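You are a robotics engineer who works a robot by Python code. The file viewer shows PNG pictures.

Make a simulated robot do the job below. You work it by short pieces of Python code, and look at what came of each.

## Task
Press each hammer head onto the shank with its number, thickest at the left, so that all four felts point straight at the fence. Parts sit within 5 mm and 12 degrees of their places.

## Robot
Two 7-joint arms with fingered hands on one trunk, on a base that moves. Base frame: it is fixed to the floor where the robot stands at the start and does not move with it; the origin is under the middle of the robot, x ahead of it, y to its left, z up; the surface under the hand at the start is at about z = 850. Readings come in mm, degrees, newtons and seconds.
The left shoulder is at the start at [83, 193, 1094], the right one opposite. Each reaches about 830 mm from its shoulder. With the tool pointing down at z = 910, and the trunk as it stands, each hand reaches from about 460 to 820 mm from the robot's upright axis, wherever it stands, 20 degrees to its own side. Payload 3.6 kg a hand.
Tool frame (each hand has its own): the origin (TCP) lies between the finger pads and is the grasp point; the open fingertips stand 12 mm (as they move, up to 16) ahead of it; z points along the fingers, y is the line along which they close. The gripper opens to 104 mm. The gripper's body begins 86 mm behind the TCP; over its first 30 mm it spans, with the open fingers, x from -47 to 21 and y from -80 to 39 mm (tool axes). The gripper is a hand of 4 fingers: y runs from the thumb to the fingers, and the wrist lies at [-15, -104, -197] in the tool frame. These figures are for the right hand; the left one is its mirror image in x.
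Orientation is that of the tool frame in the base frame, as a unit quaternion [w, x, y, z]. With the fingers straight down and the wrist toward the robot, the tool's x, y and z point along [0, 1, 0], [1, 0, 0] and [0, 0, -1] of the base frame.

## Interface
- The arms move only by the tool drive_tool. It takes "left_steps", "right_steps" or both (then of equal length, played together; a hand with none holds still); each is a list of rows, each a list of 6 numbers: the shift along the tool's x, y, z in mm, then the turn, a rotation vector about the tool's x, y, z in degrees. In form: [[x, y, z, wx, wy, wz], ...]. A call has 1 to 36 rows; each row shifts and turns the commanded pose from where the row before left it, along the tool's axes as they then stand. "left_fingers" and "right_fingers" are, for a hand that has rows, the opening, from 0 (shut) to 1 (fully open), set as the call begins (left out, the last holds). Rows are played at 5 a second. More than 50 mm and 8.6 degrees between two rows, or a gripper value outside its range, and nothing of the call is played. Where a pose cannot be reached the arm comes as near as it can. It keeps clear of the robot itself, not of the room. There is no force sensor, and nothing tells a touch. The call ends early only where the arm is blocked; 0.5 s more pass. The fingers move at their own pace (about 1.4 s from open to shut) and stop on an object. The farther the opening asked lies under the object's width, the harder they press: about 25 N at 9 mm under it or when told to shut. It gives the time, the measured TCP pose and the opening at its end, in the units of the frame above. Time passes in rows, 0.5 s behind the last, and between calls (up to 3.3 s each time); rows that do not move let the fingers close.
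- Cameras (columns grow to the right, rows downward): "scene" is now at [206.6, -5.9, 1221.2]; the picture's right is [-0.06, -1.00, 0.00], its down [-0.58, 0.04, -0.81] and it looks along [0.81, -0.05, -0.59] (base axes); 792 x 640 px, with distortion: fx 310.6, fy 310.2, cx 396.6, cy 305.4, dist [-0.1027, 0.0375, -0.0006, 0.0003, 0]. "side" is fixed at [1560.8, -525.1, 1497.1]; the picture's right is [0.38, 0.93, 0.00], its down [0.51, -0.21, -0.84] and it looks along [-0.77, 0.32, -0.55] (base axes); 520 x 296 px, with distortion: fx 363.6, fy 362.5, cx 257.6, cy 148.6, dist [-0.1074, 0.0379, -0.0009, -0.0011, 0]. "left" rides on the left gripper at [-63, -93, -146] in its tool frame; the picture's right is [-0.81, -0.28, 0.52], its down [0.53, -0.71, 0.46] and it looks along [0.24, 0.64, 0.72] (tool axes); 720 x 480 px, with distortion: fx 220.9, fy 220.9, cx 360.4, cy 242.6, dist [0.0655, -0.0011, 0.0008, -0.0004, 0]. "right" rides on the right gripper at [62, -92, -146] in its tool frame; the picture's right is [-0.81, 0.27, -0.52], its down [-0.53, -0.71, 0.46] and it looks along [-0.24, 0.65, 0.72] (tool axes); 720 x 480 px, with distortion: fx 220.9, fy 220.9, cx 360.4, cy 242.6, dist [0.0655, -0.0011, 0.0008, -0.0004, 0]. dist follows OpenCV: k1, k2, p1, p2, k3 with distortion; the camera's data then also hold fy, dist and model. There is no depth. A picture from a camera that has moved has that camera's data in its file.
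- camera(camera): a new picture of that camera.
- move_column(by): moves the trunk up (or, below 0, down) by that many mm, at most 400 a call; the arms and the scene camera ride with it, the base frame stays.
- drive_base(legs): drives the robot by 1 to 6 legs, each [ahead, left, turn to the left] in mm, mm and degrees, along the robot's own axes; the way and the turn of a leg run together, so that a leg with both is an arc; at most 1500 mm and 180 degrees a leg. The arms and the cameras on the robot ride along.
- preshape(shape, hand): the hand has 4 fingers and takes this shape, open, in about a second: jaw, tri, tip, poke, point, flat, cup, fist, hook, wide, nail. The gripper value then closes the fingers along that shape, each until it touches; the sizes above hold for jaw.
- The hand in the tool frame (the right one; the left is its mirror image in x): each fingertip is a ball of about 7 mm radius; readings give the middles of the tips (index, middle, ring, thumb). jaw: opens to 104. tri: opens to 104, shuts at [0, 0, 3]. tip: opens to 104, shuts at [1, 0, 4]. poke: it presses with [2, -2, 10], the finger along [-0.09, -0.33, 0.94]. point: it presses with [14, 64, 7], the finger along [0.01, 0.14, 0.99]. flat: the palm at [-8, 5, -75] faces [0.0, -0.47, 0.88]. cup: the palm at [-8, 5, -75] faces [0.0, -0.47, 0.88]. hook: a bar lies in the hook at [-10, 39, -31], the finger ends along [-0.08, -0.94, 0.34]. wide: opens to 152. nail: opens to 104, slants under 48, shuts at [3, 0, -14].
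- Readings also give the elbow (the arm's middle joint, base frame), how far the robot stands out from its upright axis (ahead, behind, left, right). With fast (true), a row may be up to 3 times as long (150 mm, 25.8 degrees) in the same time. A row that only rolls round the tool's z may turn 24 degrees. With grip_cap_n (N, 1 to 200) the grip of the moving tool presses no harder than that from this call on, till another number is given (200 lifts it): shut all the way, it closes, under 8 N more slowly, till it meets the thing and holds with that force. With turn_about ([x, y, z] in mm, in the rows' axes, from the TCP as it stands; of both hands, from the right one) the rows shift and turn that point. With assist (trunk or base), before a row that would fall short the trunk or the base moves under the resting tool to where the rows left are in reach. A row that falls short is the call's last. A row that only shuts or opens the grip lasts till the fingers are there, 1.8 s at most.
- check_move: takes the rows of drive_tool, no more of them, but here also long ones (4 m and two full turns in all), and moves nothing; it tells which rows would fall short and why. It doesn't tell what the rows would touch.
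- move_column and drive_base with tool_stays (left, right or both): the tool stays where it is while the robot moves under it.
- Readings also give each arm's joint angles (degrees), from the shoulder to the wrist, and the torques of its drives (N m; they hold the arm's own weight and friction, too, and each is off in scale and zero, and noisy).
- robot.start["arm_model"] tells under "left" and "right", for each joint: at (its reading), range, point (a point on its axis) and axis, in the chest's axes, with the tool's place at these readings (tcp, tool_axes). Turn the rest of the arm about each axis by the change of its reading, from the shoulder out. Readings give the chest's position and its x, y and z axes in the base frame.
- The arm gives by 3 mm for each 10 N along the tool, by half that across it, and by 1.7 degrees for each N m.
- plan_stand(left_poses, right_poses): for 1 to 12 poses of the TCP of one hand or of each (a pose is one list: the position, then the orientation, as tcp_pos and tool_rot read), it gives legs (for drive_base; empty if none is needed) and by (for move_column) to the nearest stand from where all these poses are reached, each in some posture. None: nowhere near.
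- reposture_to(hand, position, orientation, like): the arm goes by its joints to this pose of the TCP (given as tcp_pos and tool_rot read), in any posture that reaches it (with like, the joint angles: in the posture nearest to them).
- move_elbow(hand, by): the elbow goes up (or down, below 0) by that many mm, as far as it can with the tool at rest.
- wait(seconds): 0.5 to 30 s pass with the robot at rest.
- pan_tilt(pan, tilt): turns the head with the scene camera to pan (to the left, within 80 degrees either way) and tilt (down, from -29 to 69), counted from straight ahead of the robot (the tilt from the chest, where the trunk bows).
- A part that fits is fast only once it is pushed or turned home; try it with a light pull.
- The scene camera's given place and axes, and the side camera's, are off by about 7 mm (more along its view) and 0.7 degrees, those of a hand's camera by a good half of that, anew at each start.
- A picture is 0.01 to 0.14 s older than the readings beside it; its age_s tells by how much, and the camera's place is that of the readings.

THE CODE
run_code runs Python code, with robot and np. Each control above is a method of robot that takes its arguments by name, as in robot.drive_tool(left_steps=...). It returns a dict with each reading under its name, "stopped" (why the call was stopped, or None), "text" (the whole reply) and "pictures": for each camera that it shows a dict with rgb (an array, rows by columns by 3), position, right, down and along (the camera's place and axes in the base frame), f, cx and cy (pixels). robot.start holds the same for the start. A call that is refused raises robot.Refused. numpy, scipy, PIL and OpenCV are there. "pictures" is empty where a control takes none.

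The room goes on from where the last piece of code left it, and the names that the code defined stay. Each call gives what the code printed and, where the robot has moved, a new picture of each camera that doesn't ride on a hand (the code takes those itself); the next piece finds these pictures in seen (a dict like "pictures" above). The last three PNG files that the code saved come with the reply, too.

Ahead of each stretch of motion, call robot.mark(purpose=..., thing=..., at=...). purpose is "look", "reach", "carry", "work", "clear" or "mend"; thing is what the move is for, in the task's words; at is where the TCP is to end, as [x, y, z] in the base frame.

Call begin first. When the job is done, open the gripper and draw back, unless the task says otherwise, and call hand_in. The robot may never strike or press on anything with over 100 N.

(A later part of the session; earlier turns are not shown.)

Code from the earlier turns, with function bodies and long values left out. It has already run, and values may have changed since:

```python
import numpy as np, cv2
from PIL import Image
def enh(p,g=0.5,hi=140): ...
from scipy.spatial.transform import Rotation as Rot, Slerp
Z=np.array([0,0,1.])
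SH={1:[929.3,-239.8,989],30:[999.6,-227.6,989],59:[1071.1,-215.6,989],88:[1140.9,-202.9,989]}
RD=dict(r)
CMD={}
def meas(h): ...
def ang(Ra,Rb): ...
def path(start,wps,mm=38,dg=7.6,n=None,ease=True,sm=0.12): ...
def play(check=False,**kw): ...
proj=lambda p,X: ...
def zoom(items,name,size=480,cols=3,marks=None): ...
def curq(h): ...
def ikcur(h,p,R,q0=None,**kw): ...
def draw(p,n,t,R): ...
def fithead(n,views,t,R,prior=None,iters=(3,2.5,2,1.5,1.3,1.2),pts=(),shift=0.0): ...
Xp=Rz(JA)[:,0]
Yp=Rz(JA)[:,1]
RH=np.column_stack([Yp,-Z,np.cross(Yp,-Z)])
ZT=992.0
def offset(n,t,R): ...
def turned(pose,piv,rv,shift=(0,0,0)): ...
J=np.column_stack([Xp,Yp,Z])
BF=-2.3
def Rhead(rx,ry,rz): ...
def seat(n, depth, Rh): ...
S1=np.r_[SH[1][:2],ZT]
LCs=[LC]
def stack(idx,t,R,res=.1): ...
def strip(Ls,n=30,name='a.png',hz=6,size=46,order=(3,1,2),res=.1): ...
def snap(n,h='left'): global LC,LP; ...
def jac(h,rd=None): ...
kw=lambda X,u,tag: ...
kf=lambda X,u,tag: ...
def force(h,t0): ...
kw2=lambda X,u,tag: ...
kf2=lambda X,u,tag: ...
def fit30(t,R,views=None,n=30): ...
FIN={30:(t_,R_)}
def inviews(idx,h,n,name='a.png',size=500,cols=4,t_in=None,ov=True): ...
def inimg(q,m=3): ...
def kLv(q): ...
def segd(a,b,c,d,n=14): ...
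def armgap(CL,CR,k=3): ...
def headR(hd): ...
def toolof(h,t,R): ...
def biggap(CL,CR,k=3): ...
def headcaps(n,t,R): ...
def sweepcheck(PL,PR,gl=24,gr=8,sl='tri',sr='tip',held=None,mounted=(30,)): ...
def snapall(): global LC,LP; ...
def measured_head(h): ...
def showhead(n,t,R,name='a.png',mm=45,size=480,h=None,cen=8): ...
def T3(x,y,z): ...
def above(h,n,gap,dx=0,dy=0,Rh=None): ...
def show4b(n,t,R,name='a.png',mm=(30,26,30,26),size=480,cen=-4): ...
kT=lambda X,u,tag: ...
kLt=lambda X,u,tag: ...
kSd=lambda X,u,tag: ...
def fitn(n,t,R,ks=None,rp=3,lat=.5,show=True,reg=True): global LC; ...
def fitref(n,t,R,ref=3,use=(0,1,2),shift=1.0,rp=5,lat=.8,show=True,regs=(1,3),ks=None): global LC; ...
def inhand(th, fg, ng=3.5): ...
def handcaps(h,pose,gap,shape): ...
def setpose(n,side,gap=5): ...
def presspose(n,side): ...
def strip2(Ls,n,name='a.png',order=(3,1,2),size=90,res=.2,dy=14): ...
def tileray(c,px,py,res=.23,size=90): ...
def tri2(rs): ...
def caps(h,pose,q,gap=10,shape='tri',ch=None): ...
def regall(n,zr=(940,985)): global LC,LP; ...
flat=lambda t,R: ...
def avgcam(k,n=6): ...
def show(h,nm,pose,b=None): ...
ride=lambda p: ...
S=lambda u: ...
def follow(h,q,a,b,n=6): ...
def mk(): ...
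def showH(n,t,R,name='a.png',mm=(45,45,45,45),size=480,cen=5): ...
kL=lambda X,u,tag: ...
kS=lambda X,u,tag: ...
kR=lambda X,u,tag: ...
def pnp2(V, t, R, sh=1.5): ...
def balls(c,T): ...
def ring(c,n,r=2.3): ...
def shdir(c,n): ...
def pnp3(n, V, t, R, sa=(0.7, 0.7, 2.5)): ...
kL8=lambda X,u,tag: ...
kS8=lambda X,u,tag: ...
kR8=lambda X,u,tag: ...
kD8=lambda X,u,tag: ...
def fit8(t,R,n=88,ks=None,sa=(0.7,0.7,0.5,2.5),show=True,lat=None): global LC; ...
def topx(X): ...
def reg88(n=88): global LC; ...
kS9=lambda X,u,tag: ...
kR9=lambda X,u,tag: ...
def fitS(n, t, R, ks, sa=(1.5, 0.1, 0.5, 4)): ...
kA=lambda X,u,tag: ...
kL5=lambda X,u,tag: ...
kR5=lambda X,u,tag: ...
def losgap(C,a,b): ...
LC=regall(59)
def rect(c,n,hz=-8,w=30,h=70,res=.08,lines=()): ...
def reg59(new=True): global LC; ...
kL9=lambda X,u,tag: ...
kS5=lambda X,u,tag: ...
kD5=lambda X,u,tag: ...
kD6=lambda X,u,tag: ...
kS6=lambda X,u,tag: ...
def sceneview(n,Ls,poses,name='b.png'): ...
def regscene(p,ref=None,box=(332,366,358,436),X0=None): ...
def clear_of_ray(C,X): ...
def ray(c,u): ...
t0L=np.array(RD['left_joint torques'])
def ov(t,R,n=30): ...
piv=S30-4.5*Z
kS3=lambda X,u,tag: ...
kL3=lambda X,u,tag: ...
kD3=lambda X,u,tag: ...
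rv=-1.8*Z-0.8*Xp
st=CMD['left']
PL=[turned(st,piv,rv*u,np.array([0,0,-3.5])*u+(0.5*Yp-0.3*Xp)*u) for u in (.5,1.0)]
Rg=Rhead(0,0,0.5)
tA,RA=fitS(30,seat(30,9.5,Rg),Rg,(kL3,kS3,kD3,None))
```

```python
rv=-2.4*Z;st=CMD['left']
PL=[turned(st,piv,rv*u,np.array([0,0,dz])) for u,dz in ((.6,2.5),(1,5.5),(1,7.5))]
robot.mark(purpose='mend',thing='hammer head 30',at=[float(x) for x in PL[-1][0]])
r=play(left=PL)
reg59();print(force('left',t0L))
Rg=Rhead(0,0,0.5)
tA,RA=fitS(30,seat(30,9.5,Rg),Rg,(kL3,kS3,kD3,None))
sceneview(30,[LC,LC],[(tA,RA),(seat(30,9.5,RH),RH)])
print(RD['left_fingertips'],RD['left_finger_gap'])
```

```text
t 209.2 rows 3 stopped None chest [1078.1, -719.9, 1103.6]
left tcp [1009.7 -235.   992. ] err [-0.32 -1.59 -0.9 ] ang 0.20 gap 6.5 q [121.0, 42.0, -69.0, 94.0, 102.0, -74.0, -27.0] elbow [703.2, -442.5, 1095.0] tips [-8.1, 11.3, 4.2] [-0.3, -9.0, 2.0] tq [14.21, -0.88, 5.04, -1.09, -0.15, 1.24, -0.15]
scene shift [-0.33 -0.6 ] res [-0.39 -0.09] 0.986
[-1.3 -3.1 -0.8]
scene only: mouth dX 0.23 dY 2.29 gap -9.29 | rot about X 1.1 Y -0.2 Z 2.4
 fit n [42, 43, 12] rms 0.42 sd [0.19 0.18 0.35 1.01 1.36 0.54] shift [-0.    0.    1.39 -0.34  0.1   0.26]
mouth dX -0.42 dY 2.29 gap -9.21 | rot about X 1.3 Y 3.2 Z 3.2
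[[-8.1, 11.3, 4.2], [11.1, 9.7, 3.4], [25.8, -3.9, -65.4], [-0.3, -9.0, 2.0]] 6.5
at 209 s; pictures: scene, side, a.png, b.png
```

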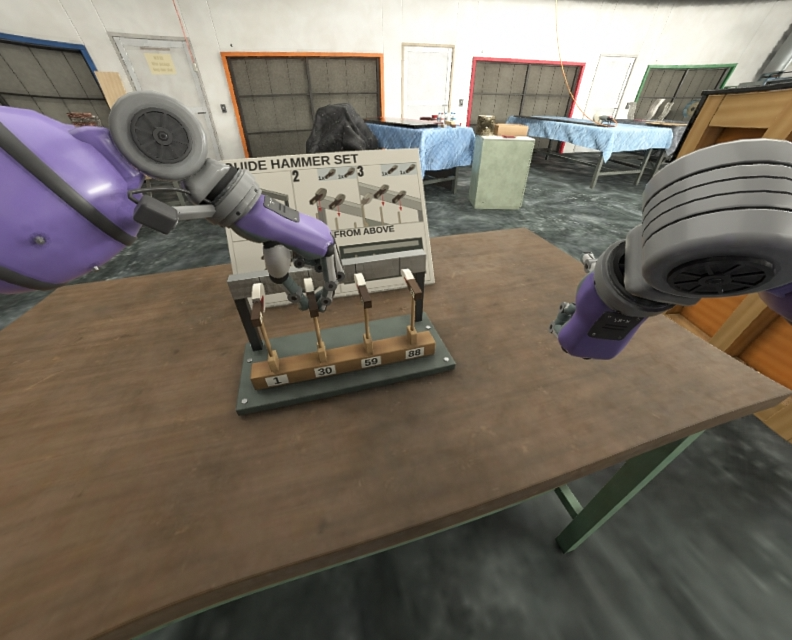

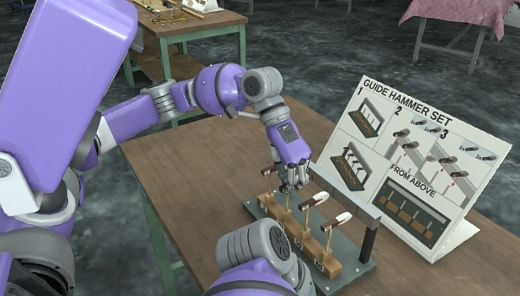

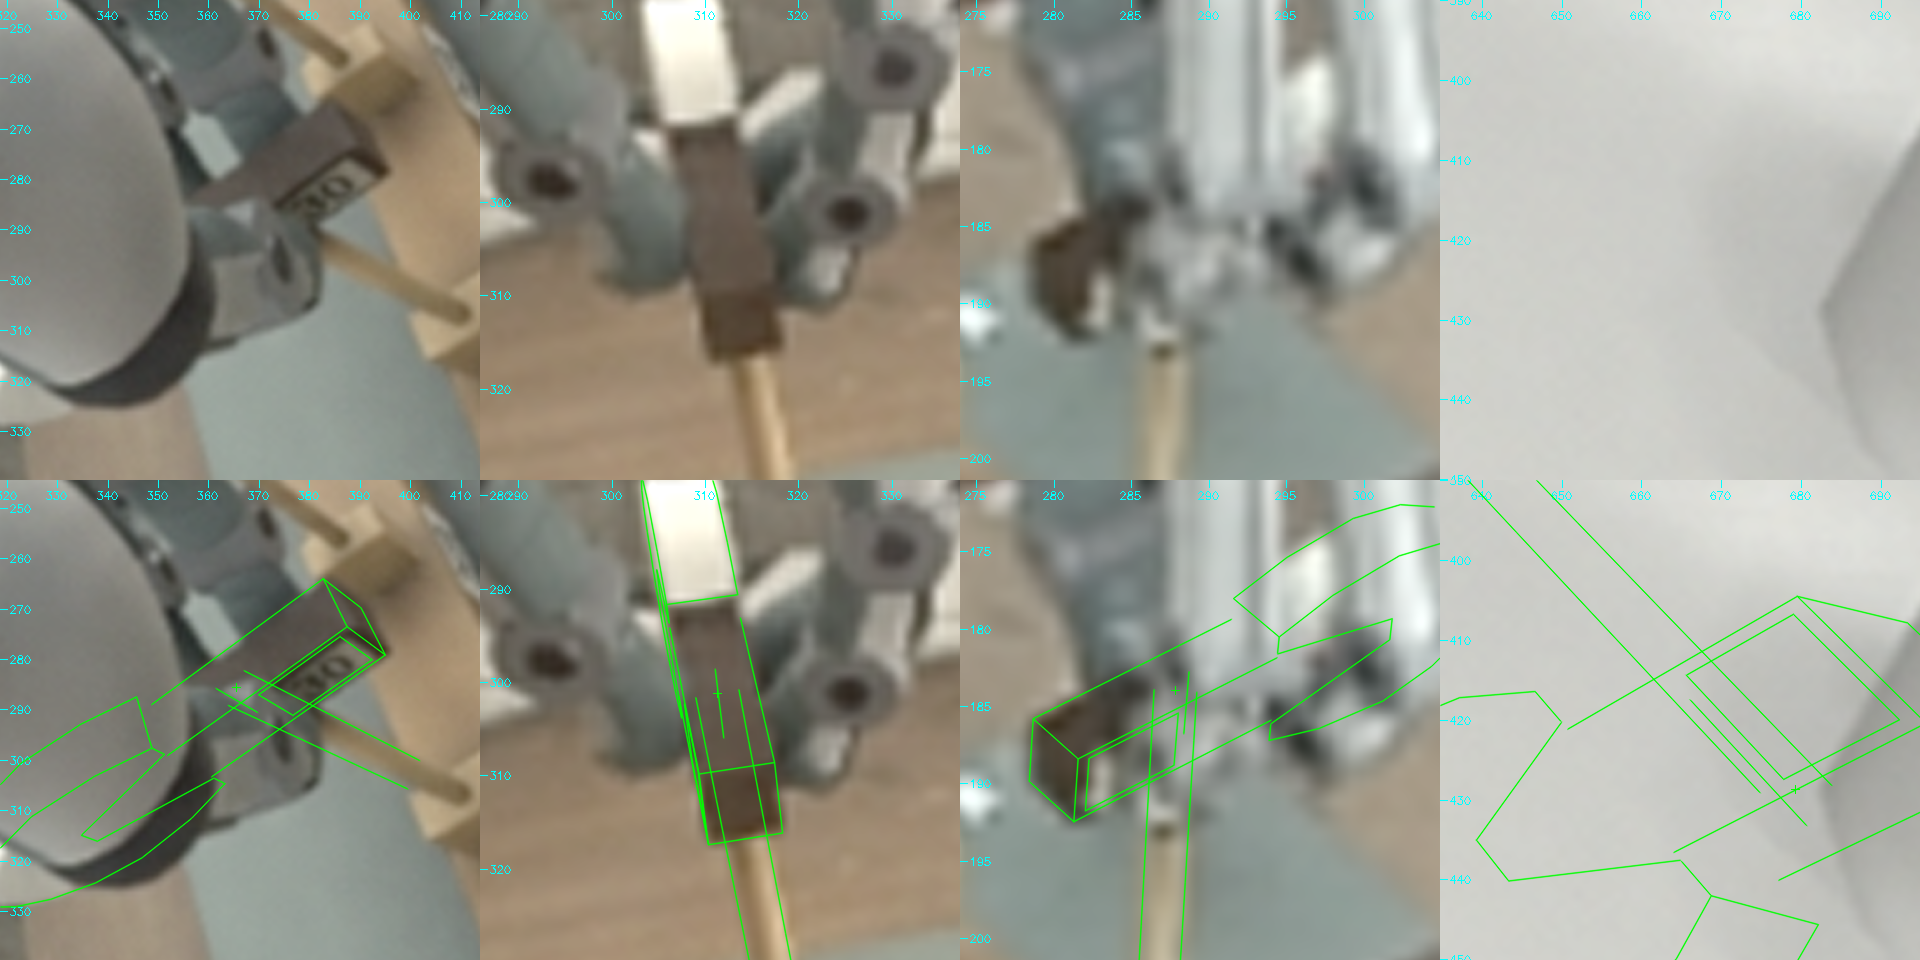

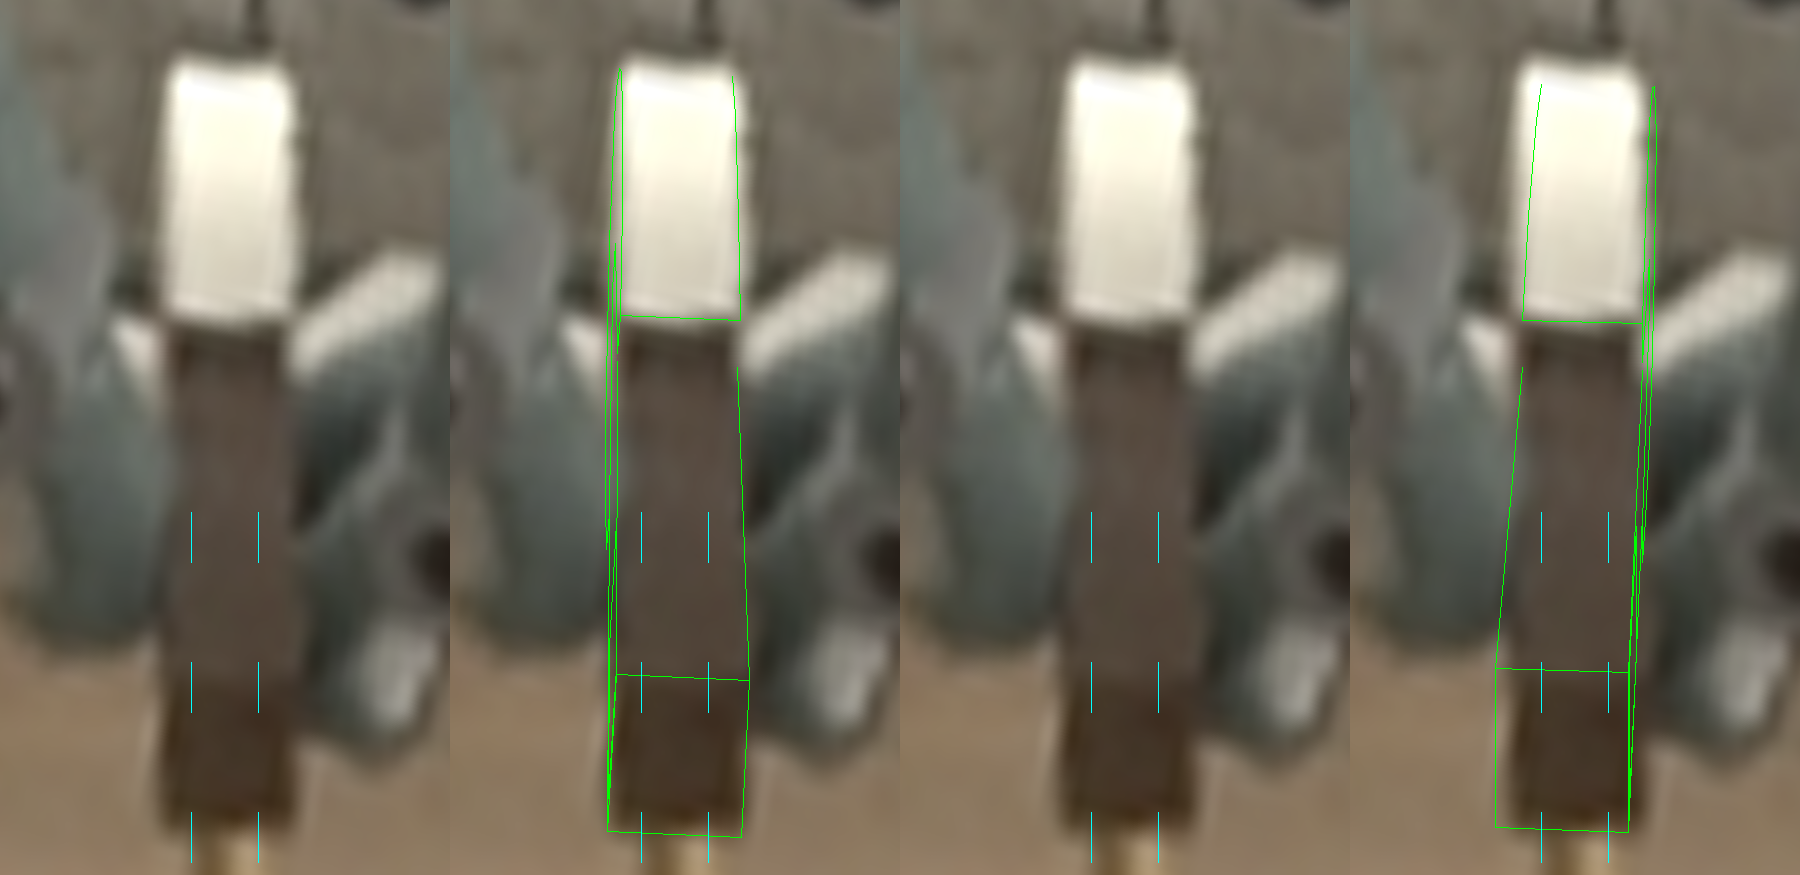

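```python
FIN[30]=(seat(30,9.3,Rhead(1.1,0,2.4)),Rhead(1.1,0,2.4))
env={}
for n in SH: env.update({'%d%s'%(n,k):v for k,v in headcaps(n,*FIN[n]).items()})
env['fence']=(S1+84*Yp-45*Xp-4*Z,S1+84*Yp+255*Xp-4*Z,17)
p,R=CMD['left'];q0=curq('left')
up=[(p,R)]+[(p+dz*Z-dy*Yp,R) for dz,dy in ((8,0),(30,2),(55,8))]
q=q0
for a in up:
    q,e,m,_=ikcur('left',*a,q,it=20);print(a[0].round(),np.round(q),round(m),armgap(caps('left',a,q,28,'tri'),env,2))
qU=q
for E,yaw in (([915,-320,1075],0),([915,-320,1075],20),([900,-340,1060],30),([880,-330,1060],30),([870,-330,1040],45),([900,-300,1090],20)):
    Ep=(np.array(E,float),Rot.from_rotvec(np.radians(yaw)*Z).as_matrix()@R)
    q,m=follow('left',qU,up[-1],Ep,8);C=caps('left',Ep,q,104,'tri')
    print(E,yaw,np.round(q),round(m),armgap(C,env,1),armgap({'cam':C['cam']},{'fore':C['fore']}),C['upper'][1].round())
```

```text
[1010. -233.  993.] [118.  41. -65.  94. 100. -76. -27.] 39 [(6, 'thumb', '30wood'), (8, 'f0c', '30wood')]
[1010. -233. 1001.] [118.  40. -63.  93.  99. -78. -26.] 37 [(8, 'thumb', '30wood'), (9, 'f0c', '30wood')]
[1010. -235. 1023.] [120.  39. -62.  92. 100. -81. -25.] 34 [(20, 'f1c', '30feltU'), (21, 'thumb', '30feltU')]
[1012. -241. 1048.] [123.  39. -61.  91. 102. -83. -24.] 32 [(41, 'f1c', '30feltU'), (43, 'thumb', '30feltU')]
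[915, -320, 1075] 0 [123.  59. -55. 107. 113. -88. -24.] 27 [(79, 'f1c', '1wood')] [(-2, 'cam', 'fore')] [ 639. -505. 1110.]
[915, -320, 1075] 20 [125.  61. -56. 115. 103. -85.  -1.] 29 [(71, 'f1c', '1wood')] [(23, 'cam', 'fore')] [ 630. -518. 1114.]
[900, -340, 1060] 30 [123.  67. -55. 123.  99. -83.  10.] 21 [(59, 'f1c', '1wood')] [(34, 'cam', 'fore')] [ 613. -545. 1110.]
[880, -330, 1060] 30 [122.  69. -55. 120. 100. -83.   5.] 24 [(60, 'f0c', '1wood')] [(30, 'cam', 'fore')] [ 608. -553. 1108.]
[870, -330, 1040] 45 [121.  72. -57. 126.  90. -83.  22.] 18 [(46, 'f0c', '1wood')] [(45, 'cam', 'fore')] [ 602. -566. 1106.]
[900, -300, 1090] 20 [127.  60. -56. 108. 104. -87.  -6.] 28 [(77, 'f1c', '1feltU')] [(17, 'cam', 'fore')] [ 635. -512. 1120.]
at 209 s; pictures: none, as the robot has not moved
```

```python
Ep=(np.array([895,-335,1090.]),Rot.from_rotvec(np.radians(22)*Z).as_matrix()@R)
robot.mark(purpose='clear',thing='hammer head 30',at=[float(x) for x in Ep[0]])
r=play(left=up,left_fingers=0.27)
assert not r['stopped']
reg59();Lmid=LC
PL=path(CMD['left'],[(np.array([985,-270,1078.]),Rot.from_rotvec(np.radians(6)*Z).as_matrix()@R),Ep])
r=play(left=PL,left_fingers=1.0)
reg59()
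Image.fromarray(LP[0]['rgb']).resize((1440,960),Image.BICUBIC).save('a.png')
Image.fromarray(LP[1]['rgb']).crop((215,245,465,425)).resize((1500,1080),Image.BICUBIC).save('b.png')
Image.fromarray(LP[2]['rgb']).crop((240,140,400,290)).resize((1280,1200),Image.BICUBIC).save('c.png')
```

```text
t 211.7 rows 4 stopped None chest [1077.2, -718.3, 1100.8]
left tcp [1010.5 -242.3 1046. ] err [-1.   -1.03 -1.9 ] ang 0.11 gap 27.8 q [128.0, 41.0, -69.0, 92.0, 106.0, -79.0, -25.0] elbow [711.5, -438.1, 1125.1] tips [-8.7, 20.8, 3.3] [0.3, -22.2, 2.6] tq [13.57, -2.16, 4.75, -0.72, 0.5, 0.82, -0.06]
scene shift [-0.52 -1.77] res [-0.47 -0.02] 0.954
t 213.4 rows 6 stopped None chest [1076.8, -721.0, 1108.6]
left tcp [ 894.1 -336.9 1089.8] err [-0.9 -1.9 -0.2] ang 0.28 gap 95.2 q [131.0, 67.0, -62.0, 117.0, 107.0, -83.0, -1.0] elbow [613.5, -542.4, 1132.9] tips [-9.9, 59.1, 2.8] [0.0, -60.5, 0.7] tq [8.7, -2.34, 3.78, -1.59, 0.21, 0.9, -0.11]
scene shift [0.12 0.73] res [-0.31 -0.23] 0.953
at 214 s; pictures: scene, side, a.png, b.png, c.png
```

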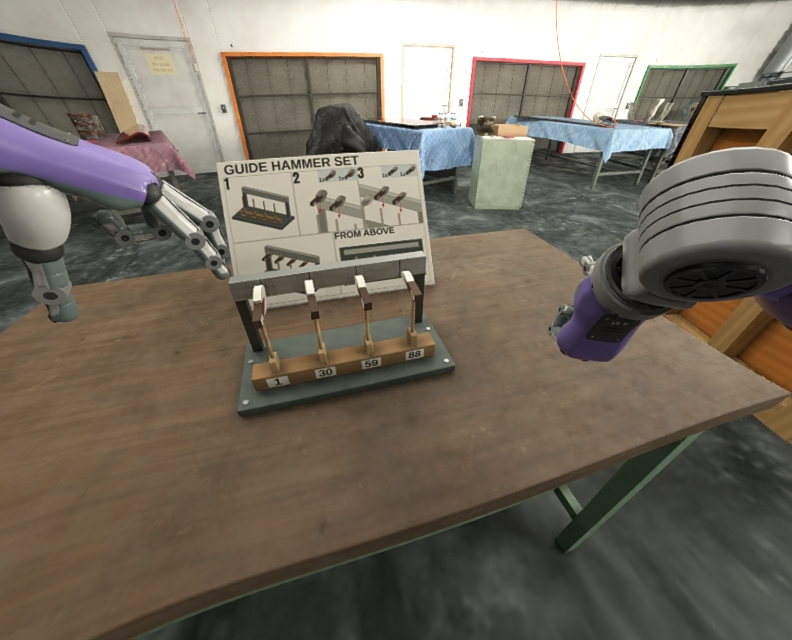

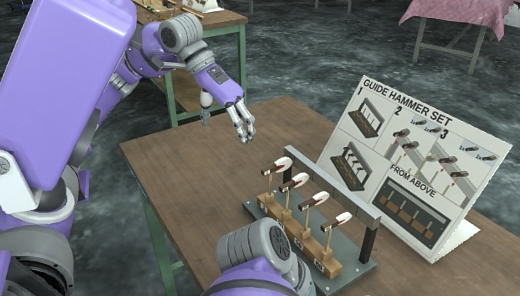

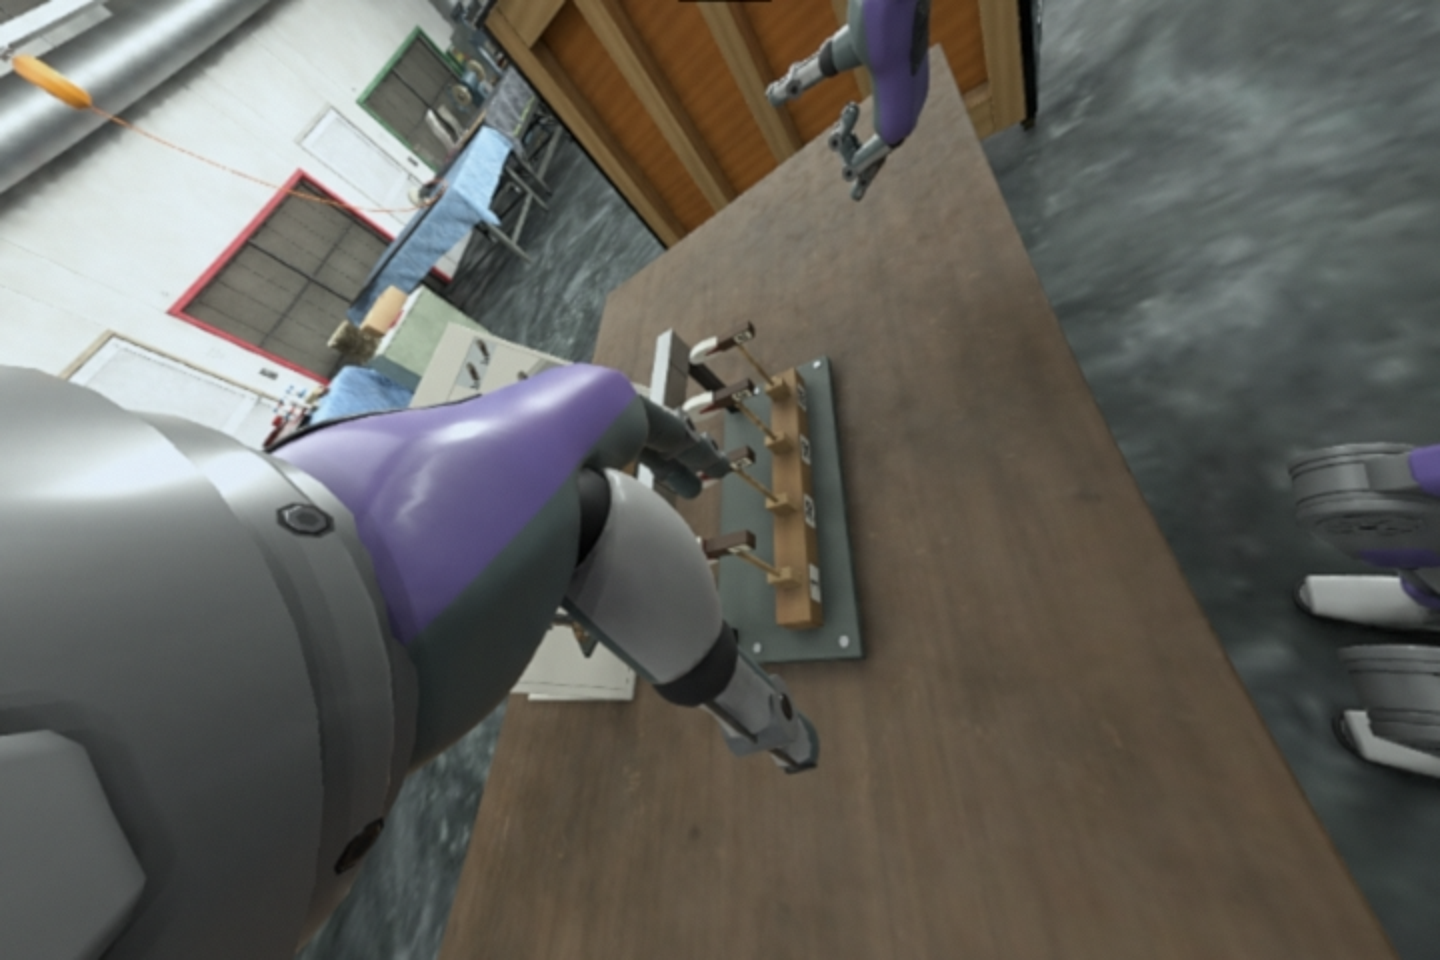

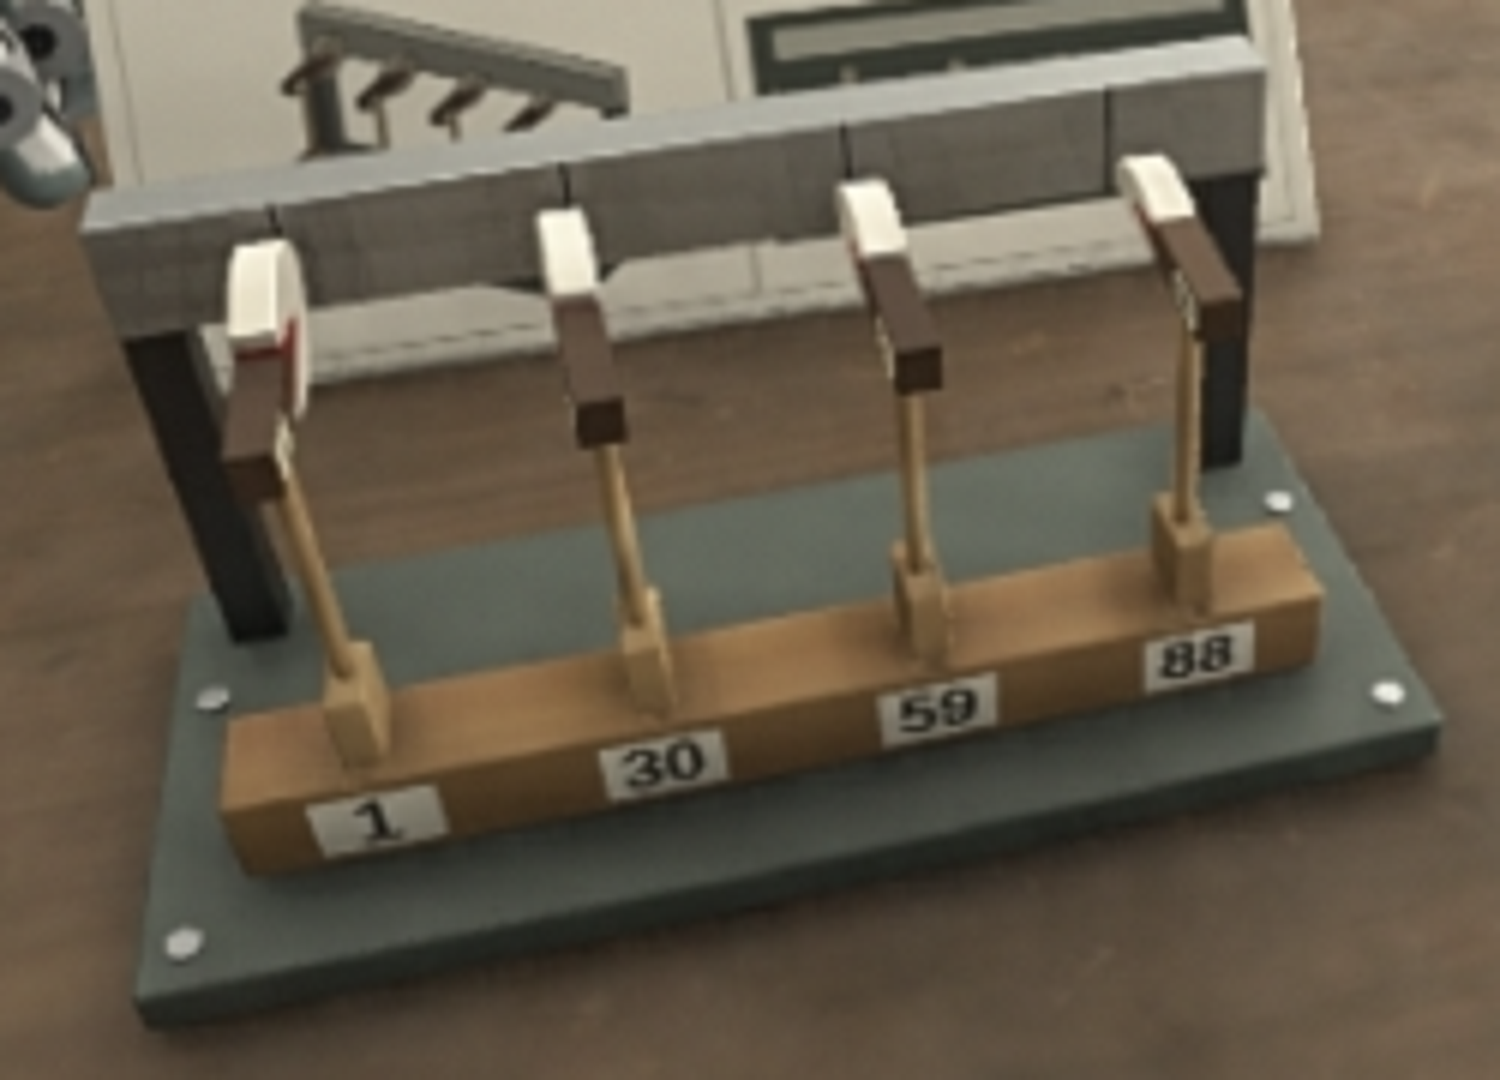

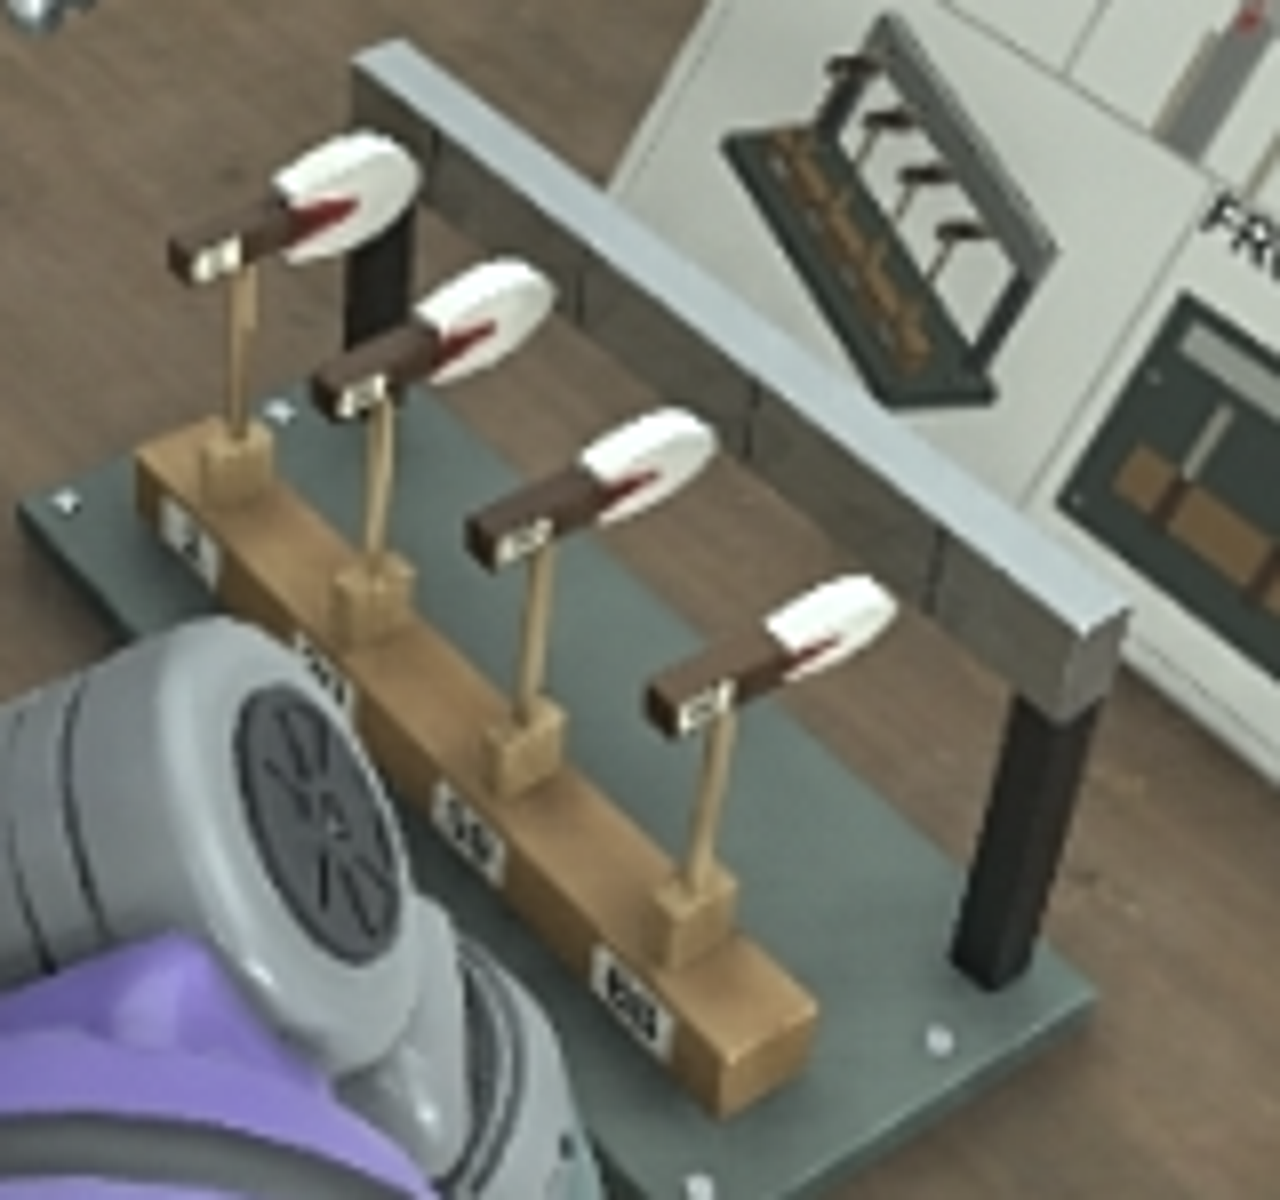

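```python
kAll=lambda X,u,tag:tag in('wood','woodfar','felt','feltfar','vee')
it=[];it2=[]
for n in (1,30,59,88):
    t,R=FIN[n];S_=np.r_[SH[n][:2],ZT];R0=R
    t,R=fithead(n,[(LC[1],kAll),(LC[2],kAll)],t,R,iters=(2.5,2,1.5,1.2,1.2),shift=.4,prior=lambda t,R:np.r_[np.degrees(Rot.from_matrix(R@R0.T).as_rotvec())/6,((t+R@[BF,6,0]-S_)@J)[:2]/[1,.5]])
    print(n,end=' ');offset(n,t,R);print('   total angle %.1f'%ang(R,RH))
    for c,L,hw in ((LC[1],it,30),(LC[2],it2,22)):
        e=enh(c,.7,215);L.append((e,proj(c,t+R@[12,0,0])[0],hw,draw(e,n,t,R)))
zoom(it+it2,'a.png',470,4)
for h in('left','right'):
    print(h,RD[h+'_finger_gap'],armgap(caps(h,meas(h),curq(h),104,'tri' if h=='left' else 'tip'),env,1))
Image.fromarray(LP[1]['rgb']).crop((205,140,445,310)).resize((1440,1020),Image.BICUBIC).save('b.png')
```

```text
fit n [94, 68] rms 0.42 sd [0.21 0.4  0.36 0.5  0.52 0.23] shift [ 0.    0.   -0.02 -0.03]
1 mouth dX -0.06 dY 2.22 gap -9.25 | rot about X 0.8 Y 1.5 Z 0.6
   total angle 1.8
 fit n [83, 70] rms 0.51 sd [0.15 0.39 0.36 0.57 0.71 0.26] shift [ 0.    0.   -0.05 -0.04]
30 mouth dX 0.36 dY 2.18 gap -9.17 | rot about X 2.2 Y -0.1 Z 2.2
   total angle 3.1
 fit n [74, 75] rms 0.49 sd [0.13 0.39 0.33 0.53 0.92 0.29] shift [-0.   -0.    0.03  0.06]
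59 mouth dX -0.69 dY 2.43 gap -9.36 | rot about X 1.7 Y 0.8 Z -0.1
   total angle 1.8
 fit n [65, 69] rms 0.51 sd [0.18 0.37 0.32 0.57 1.33 0.36] shift [ 0.   -0.    0.02  0.05]
88 mouth dX 0.98 dY 2.32 gap -9.70 | rot about X 1.6 Y -2.8 Z -1.7
   total angle 3.6
left 95.2 [(88, 'f1c', '1wood')]
right 98.9 [(173, 'c1a', '88wood')]
at 214 s; pictures: a.png, b.png
```

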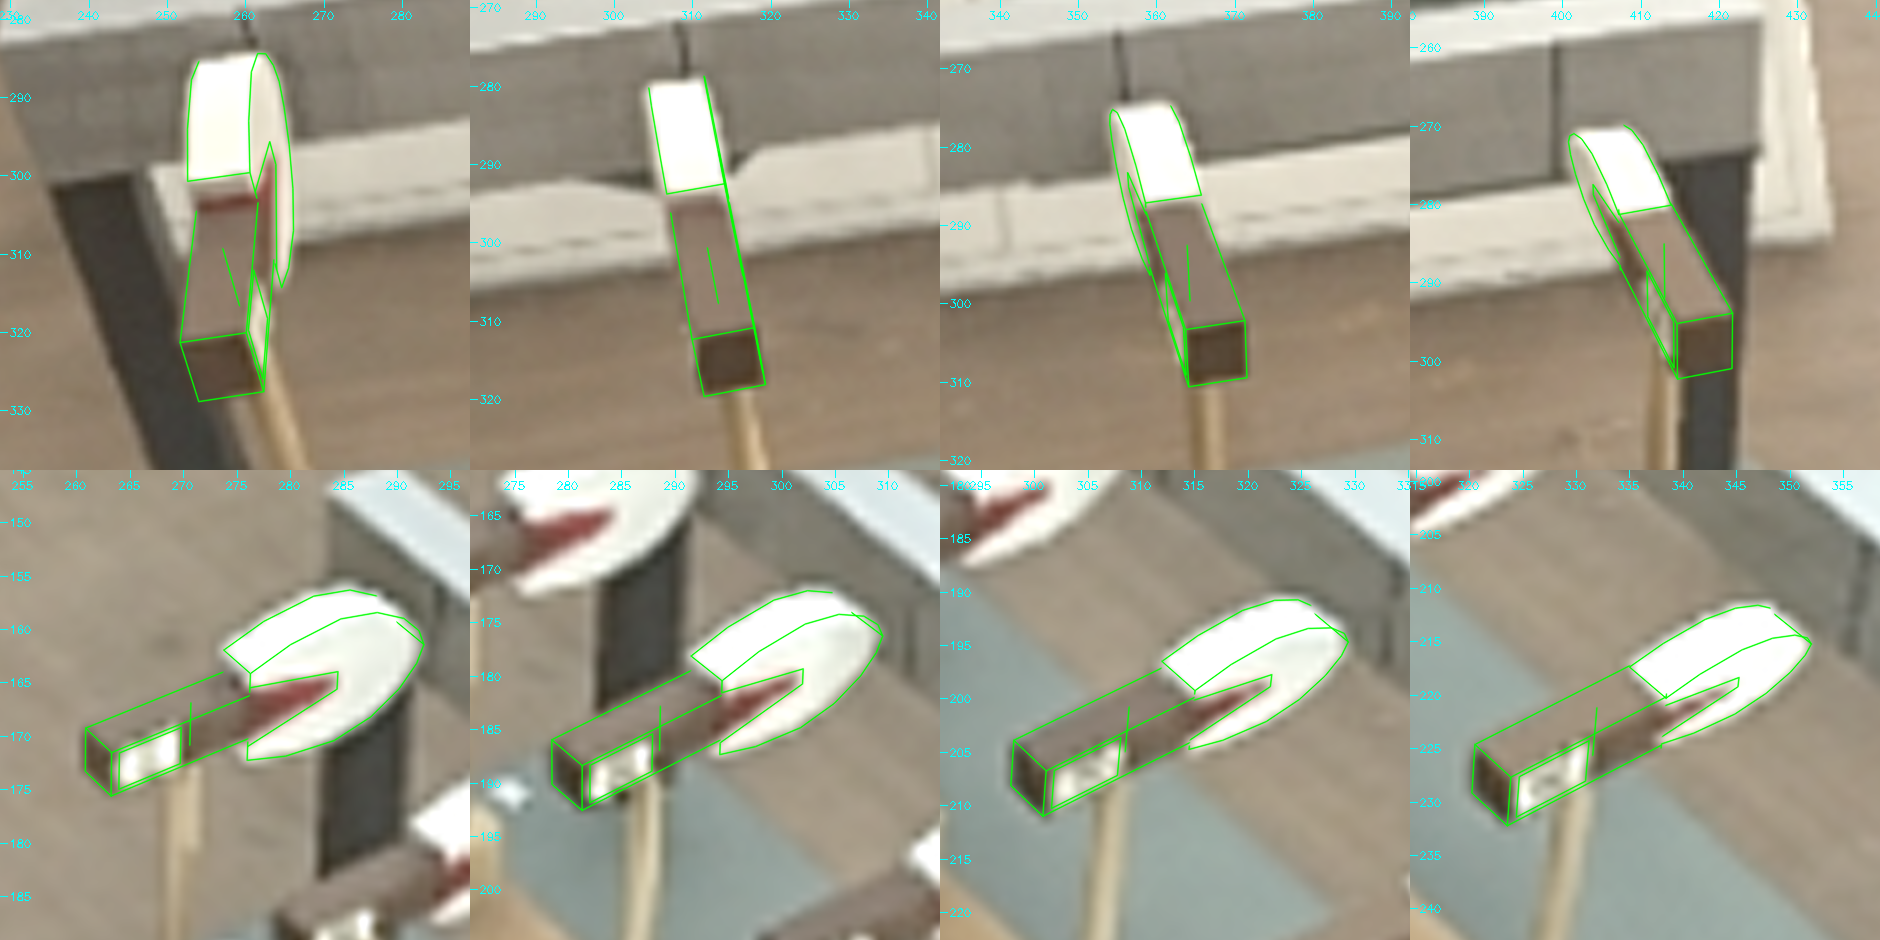

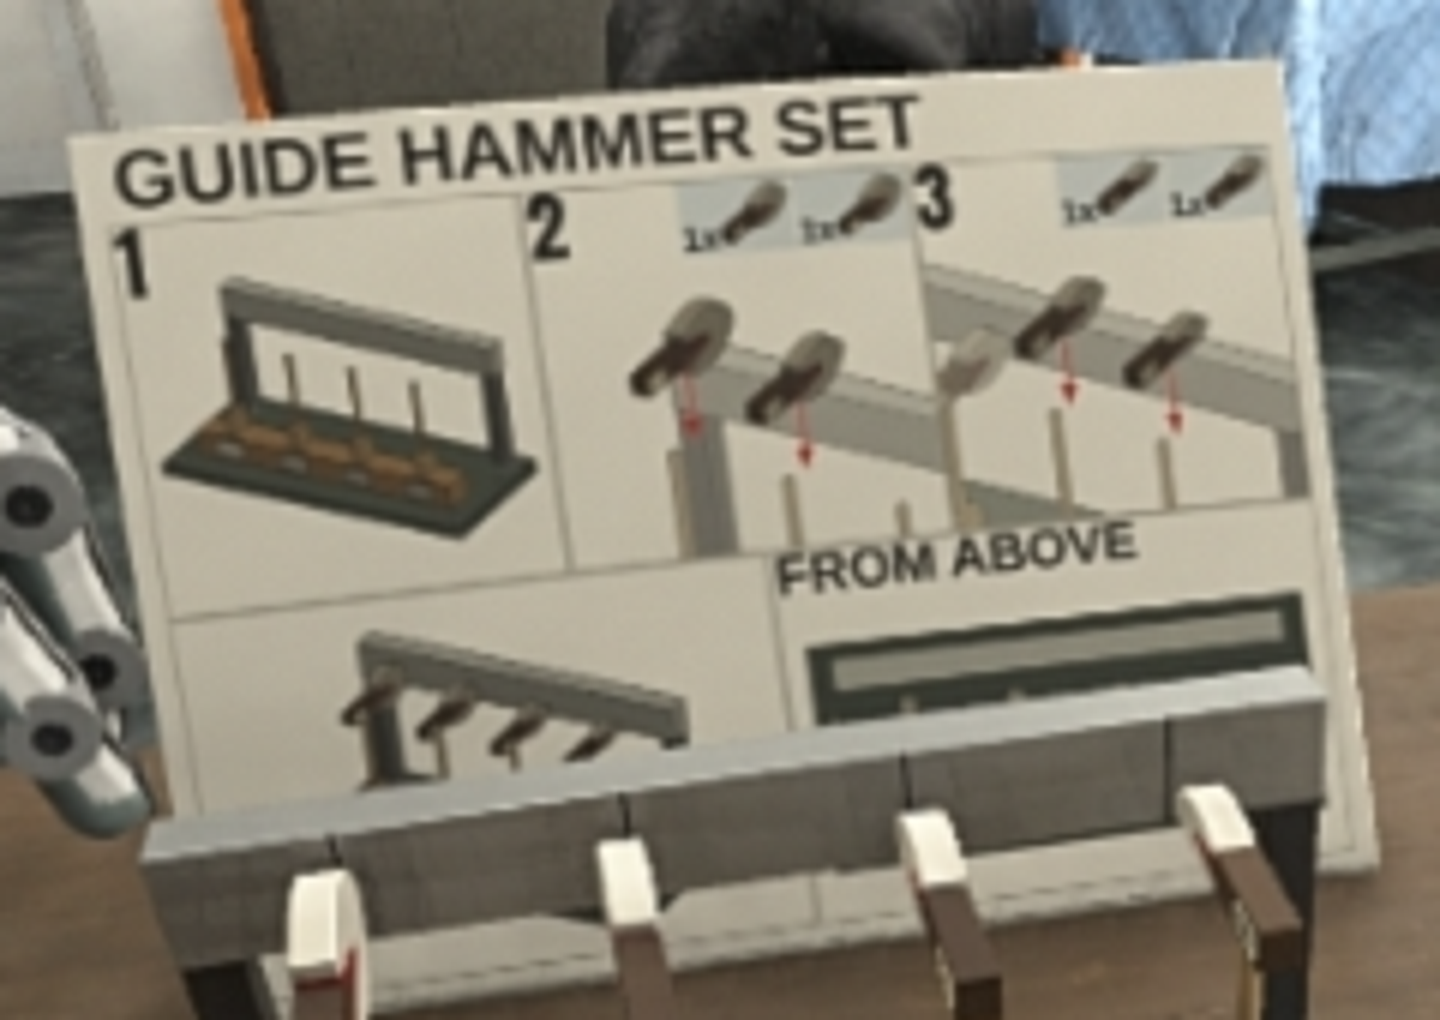

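Request:
hand_in()

```text
Handed in.
```

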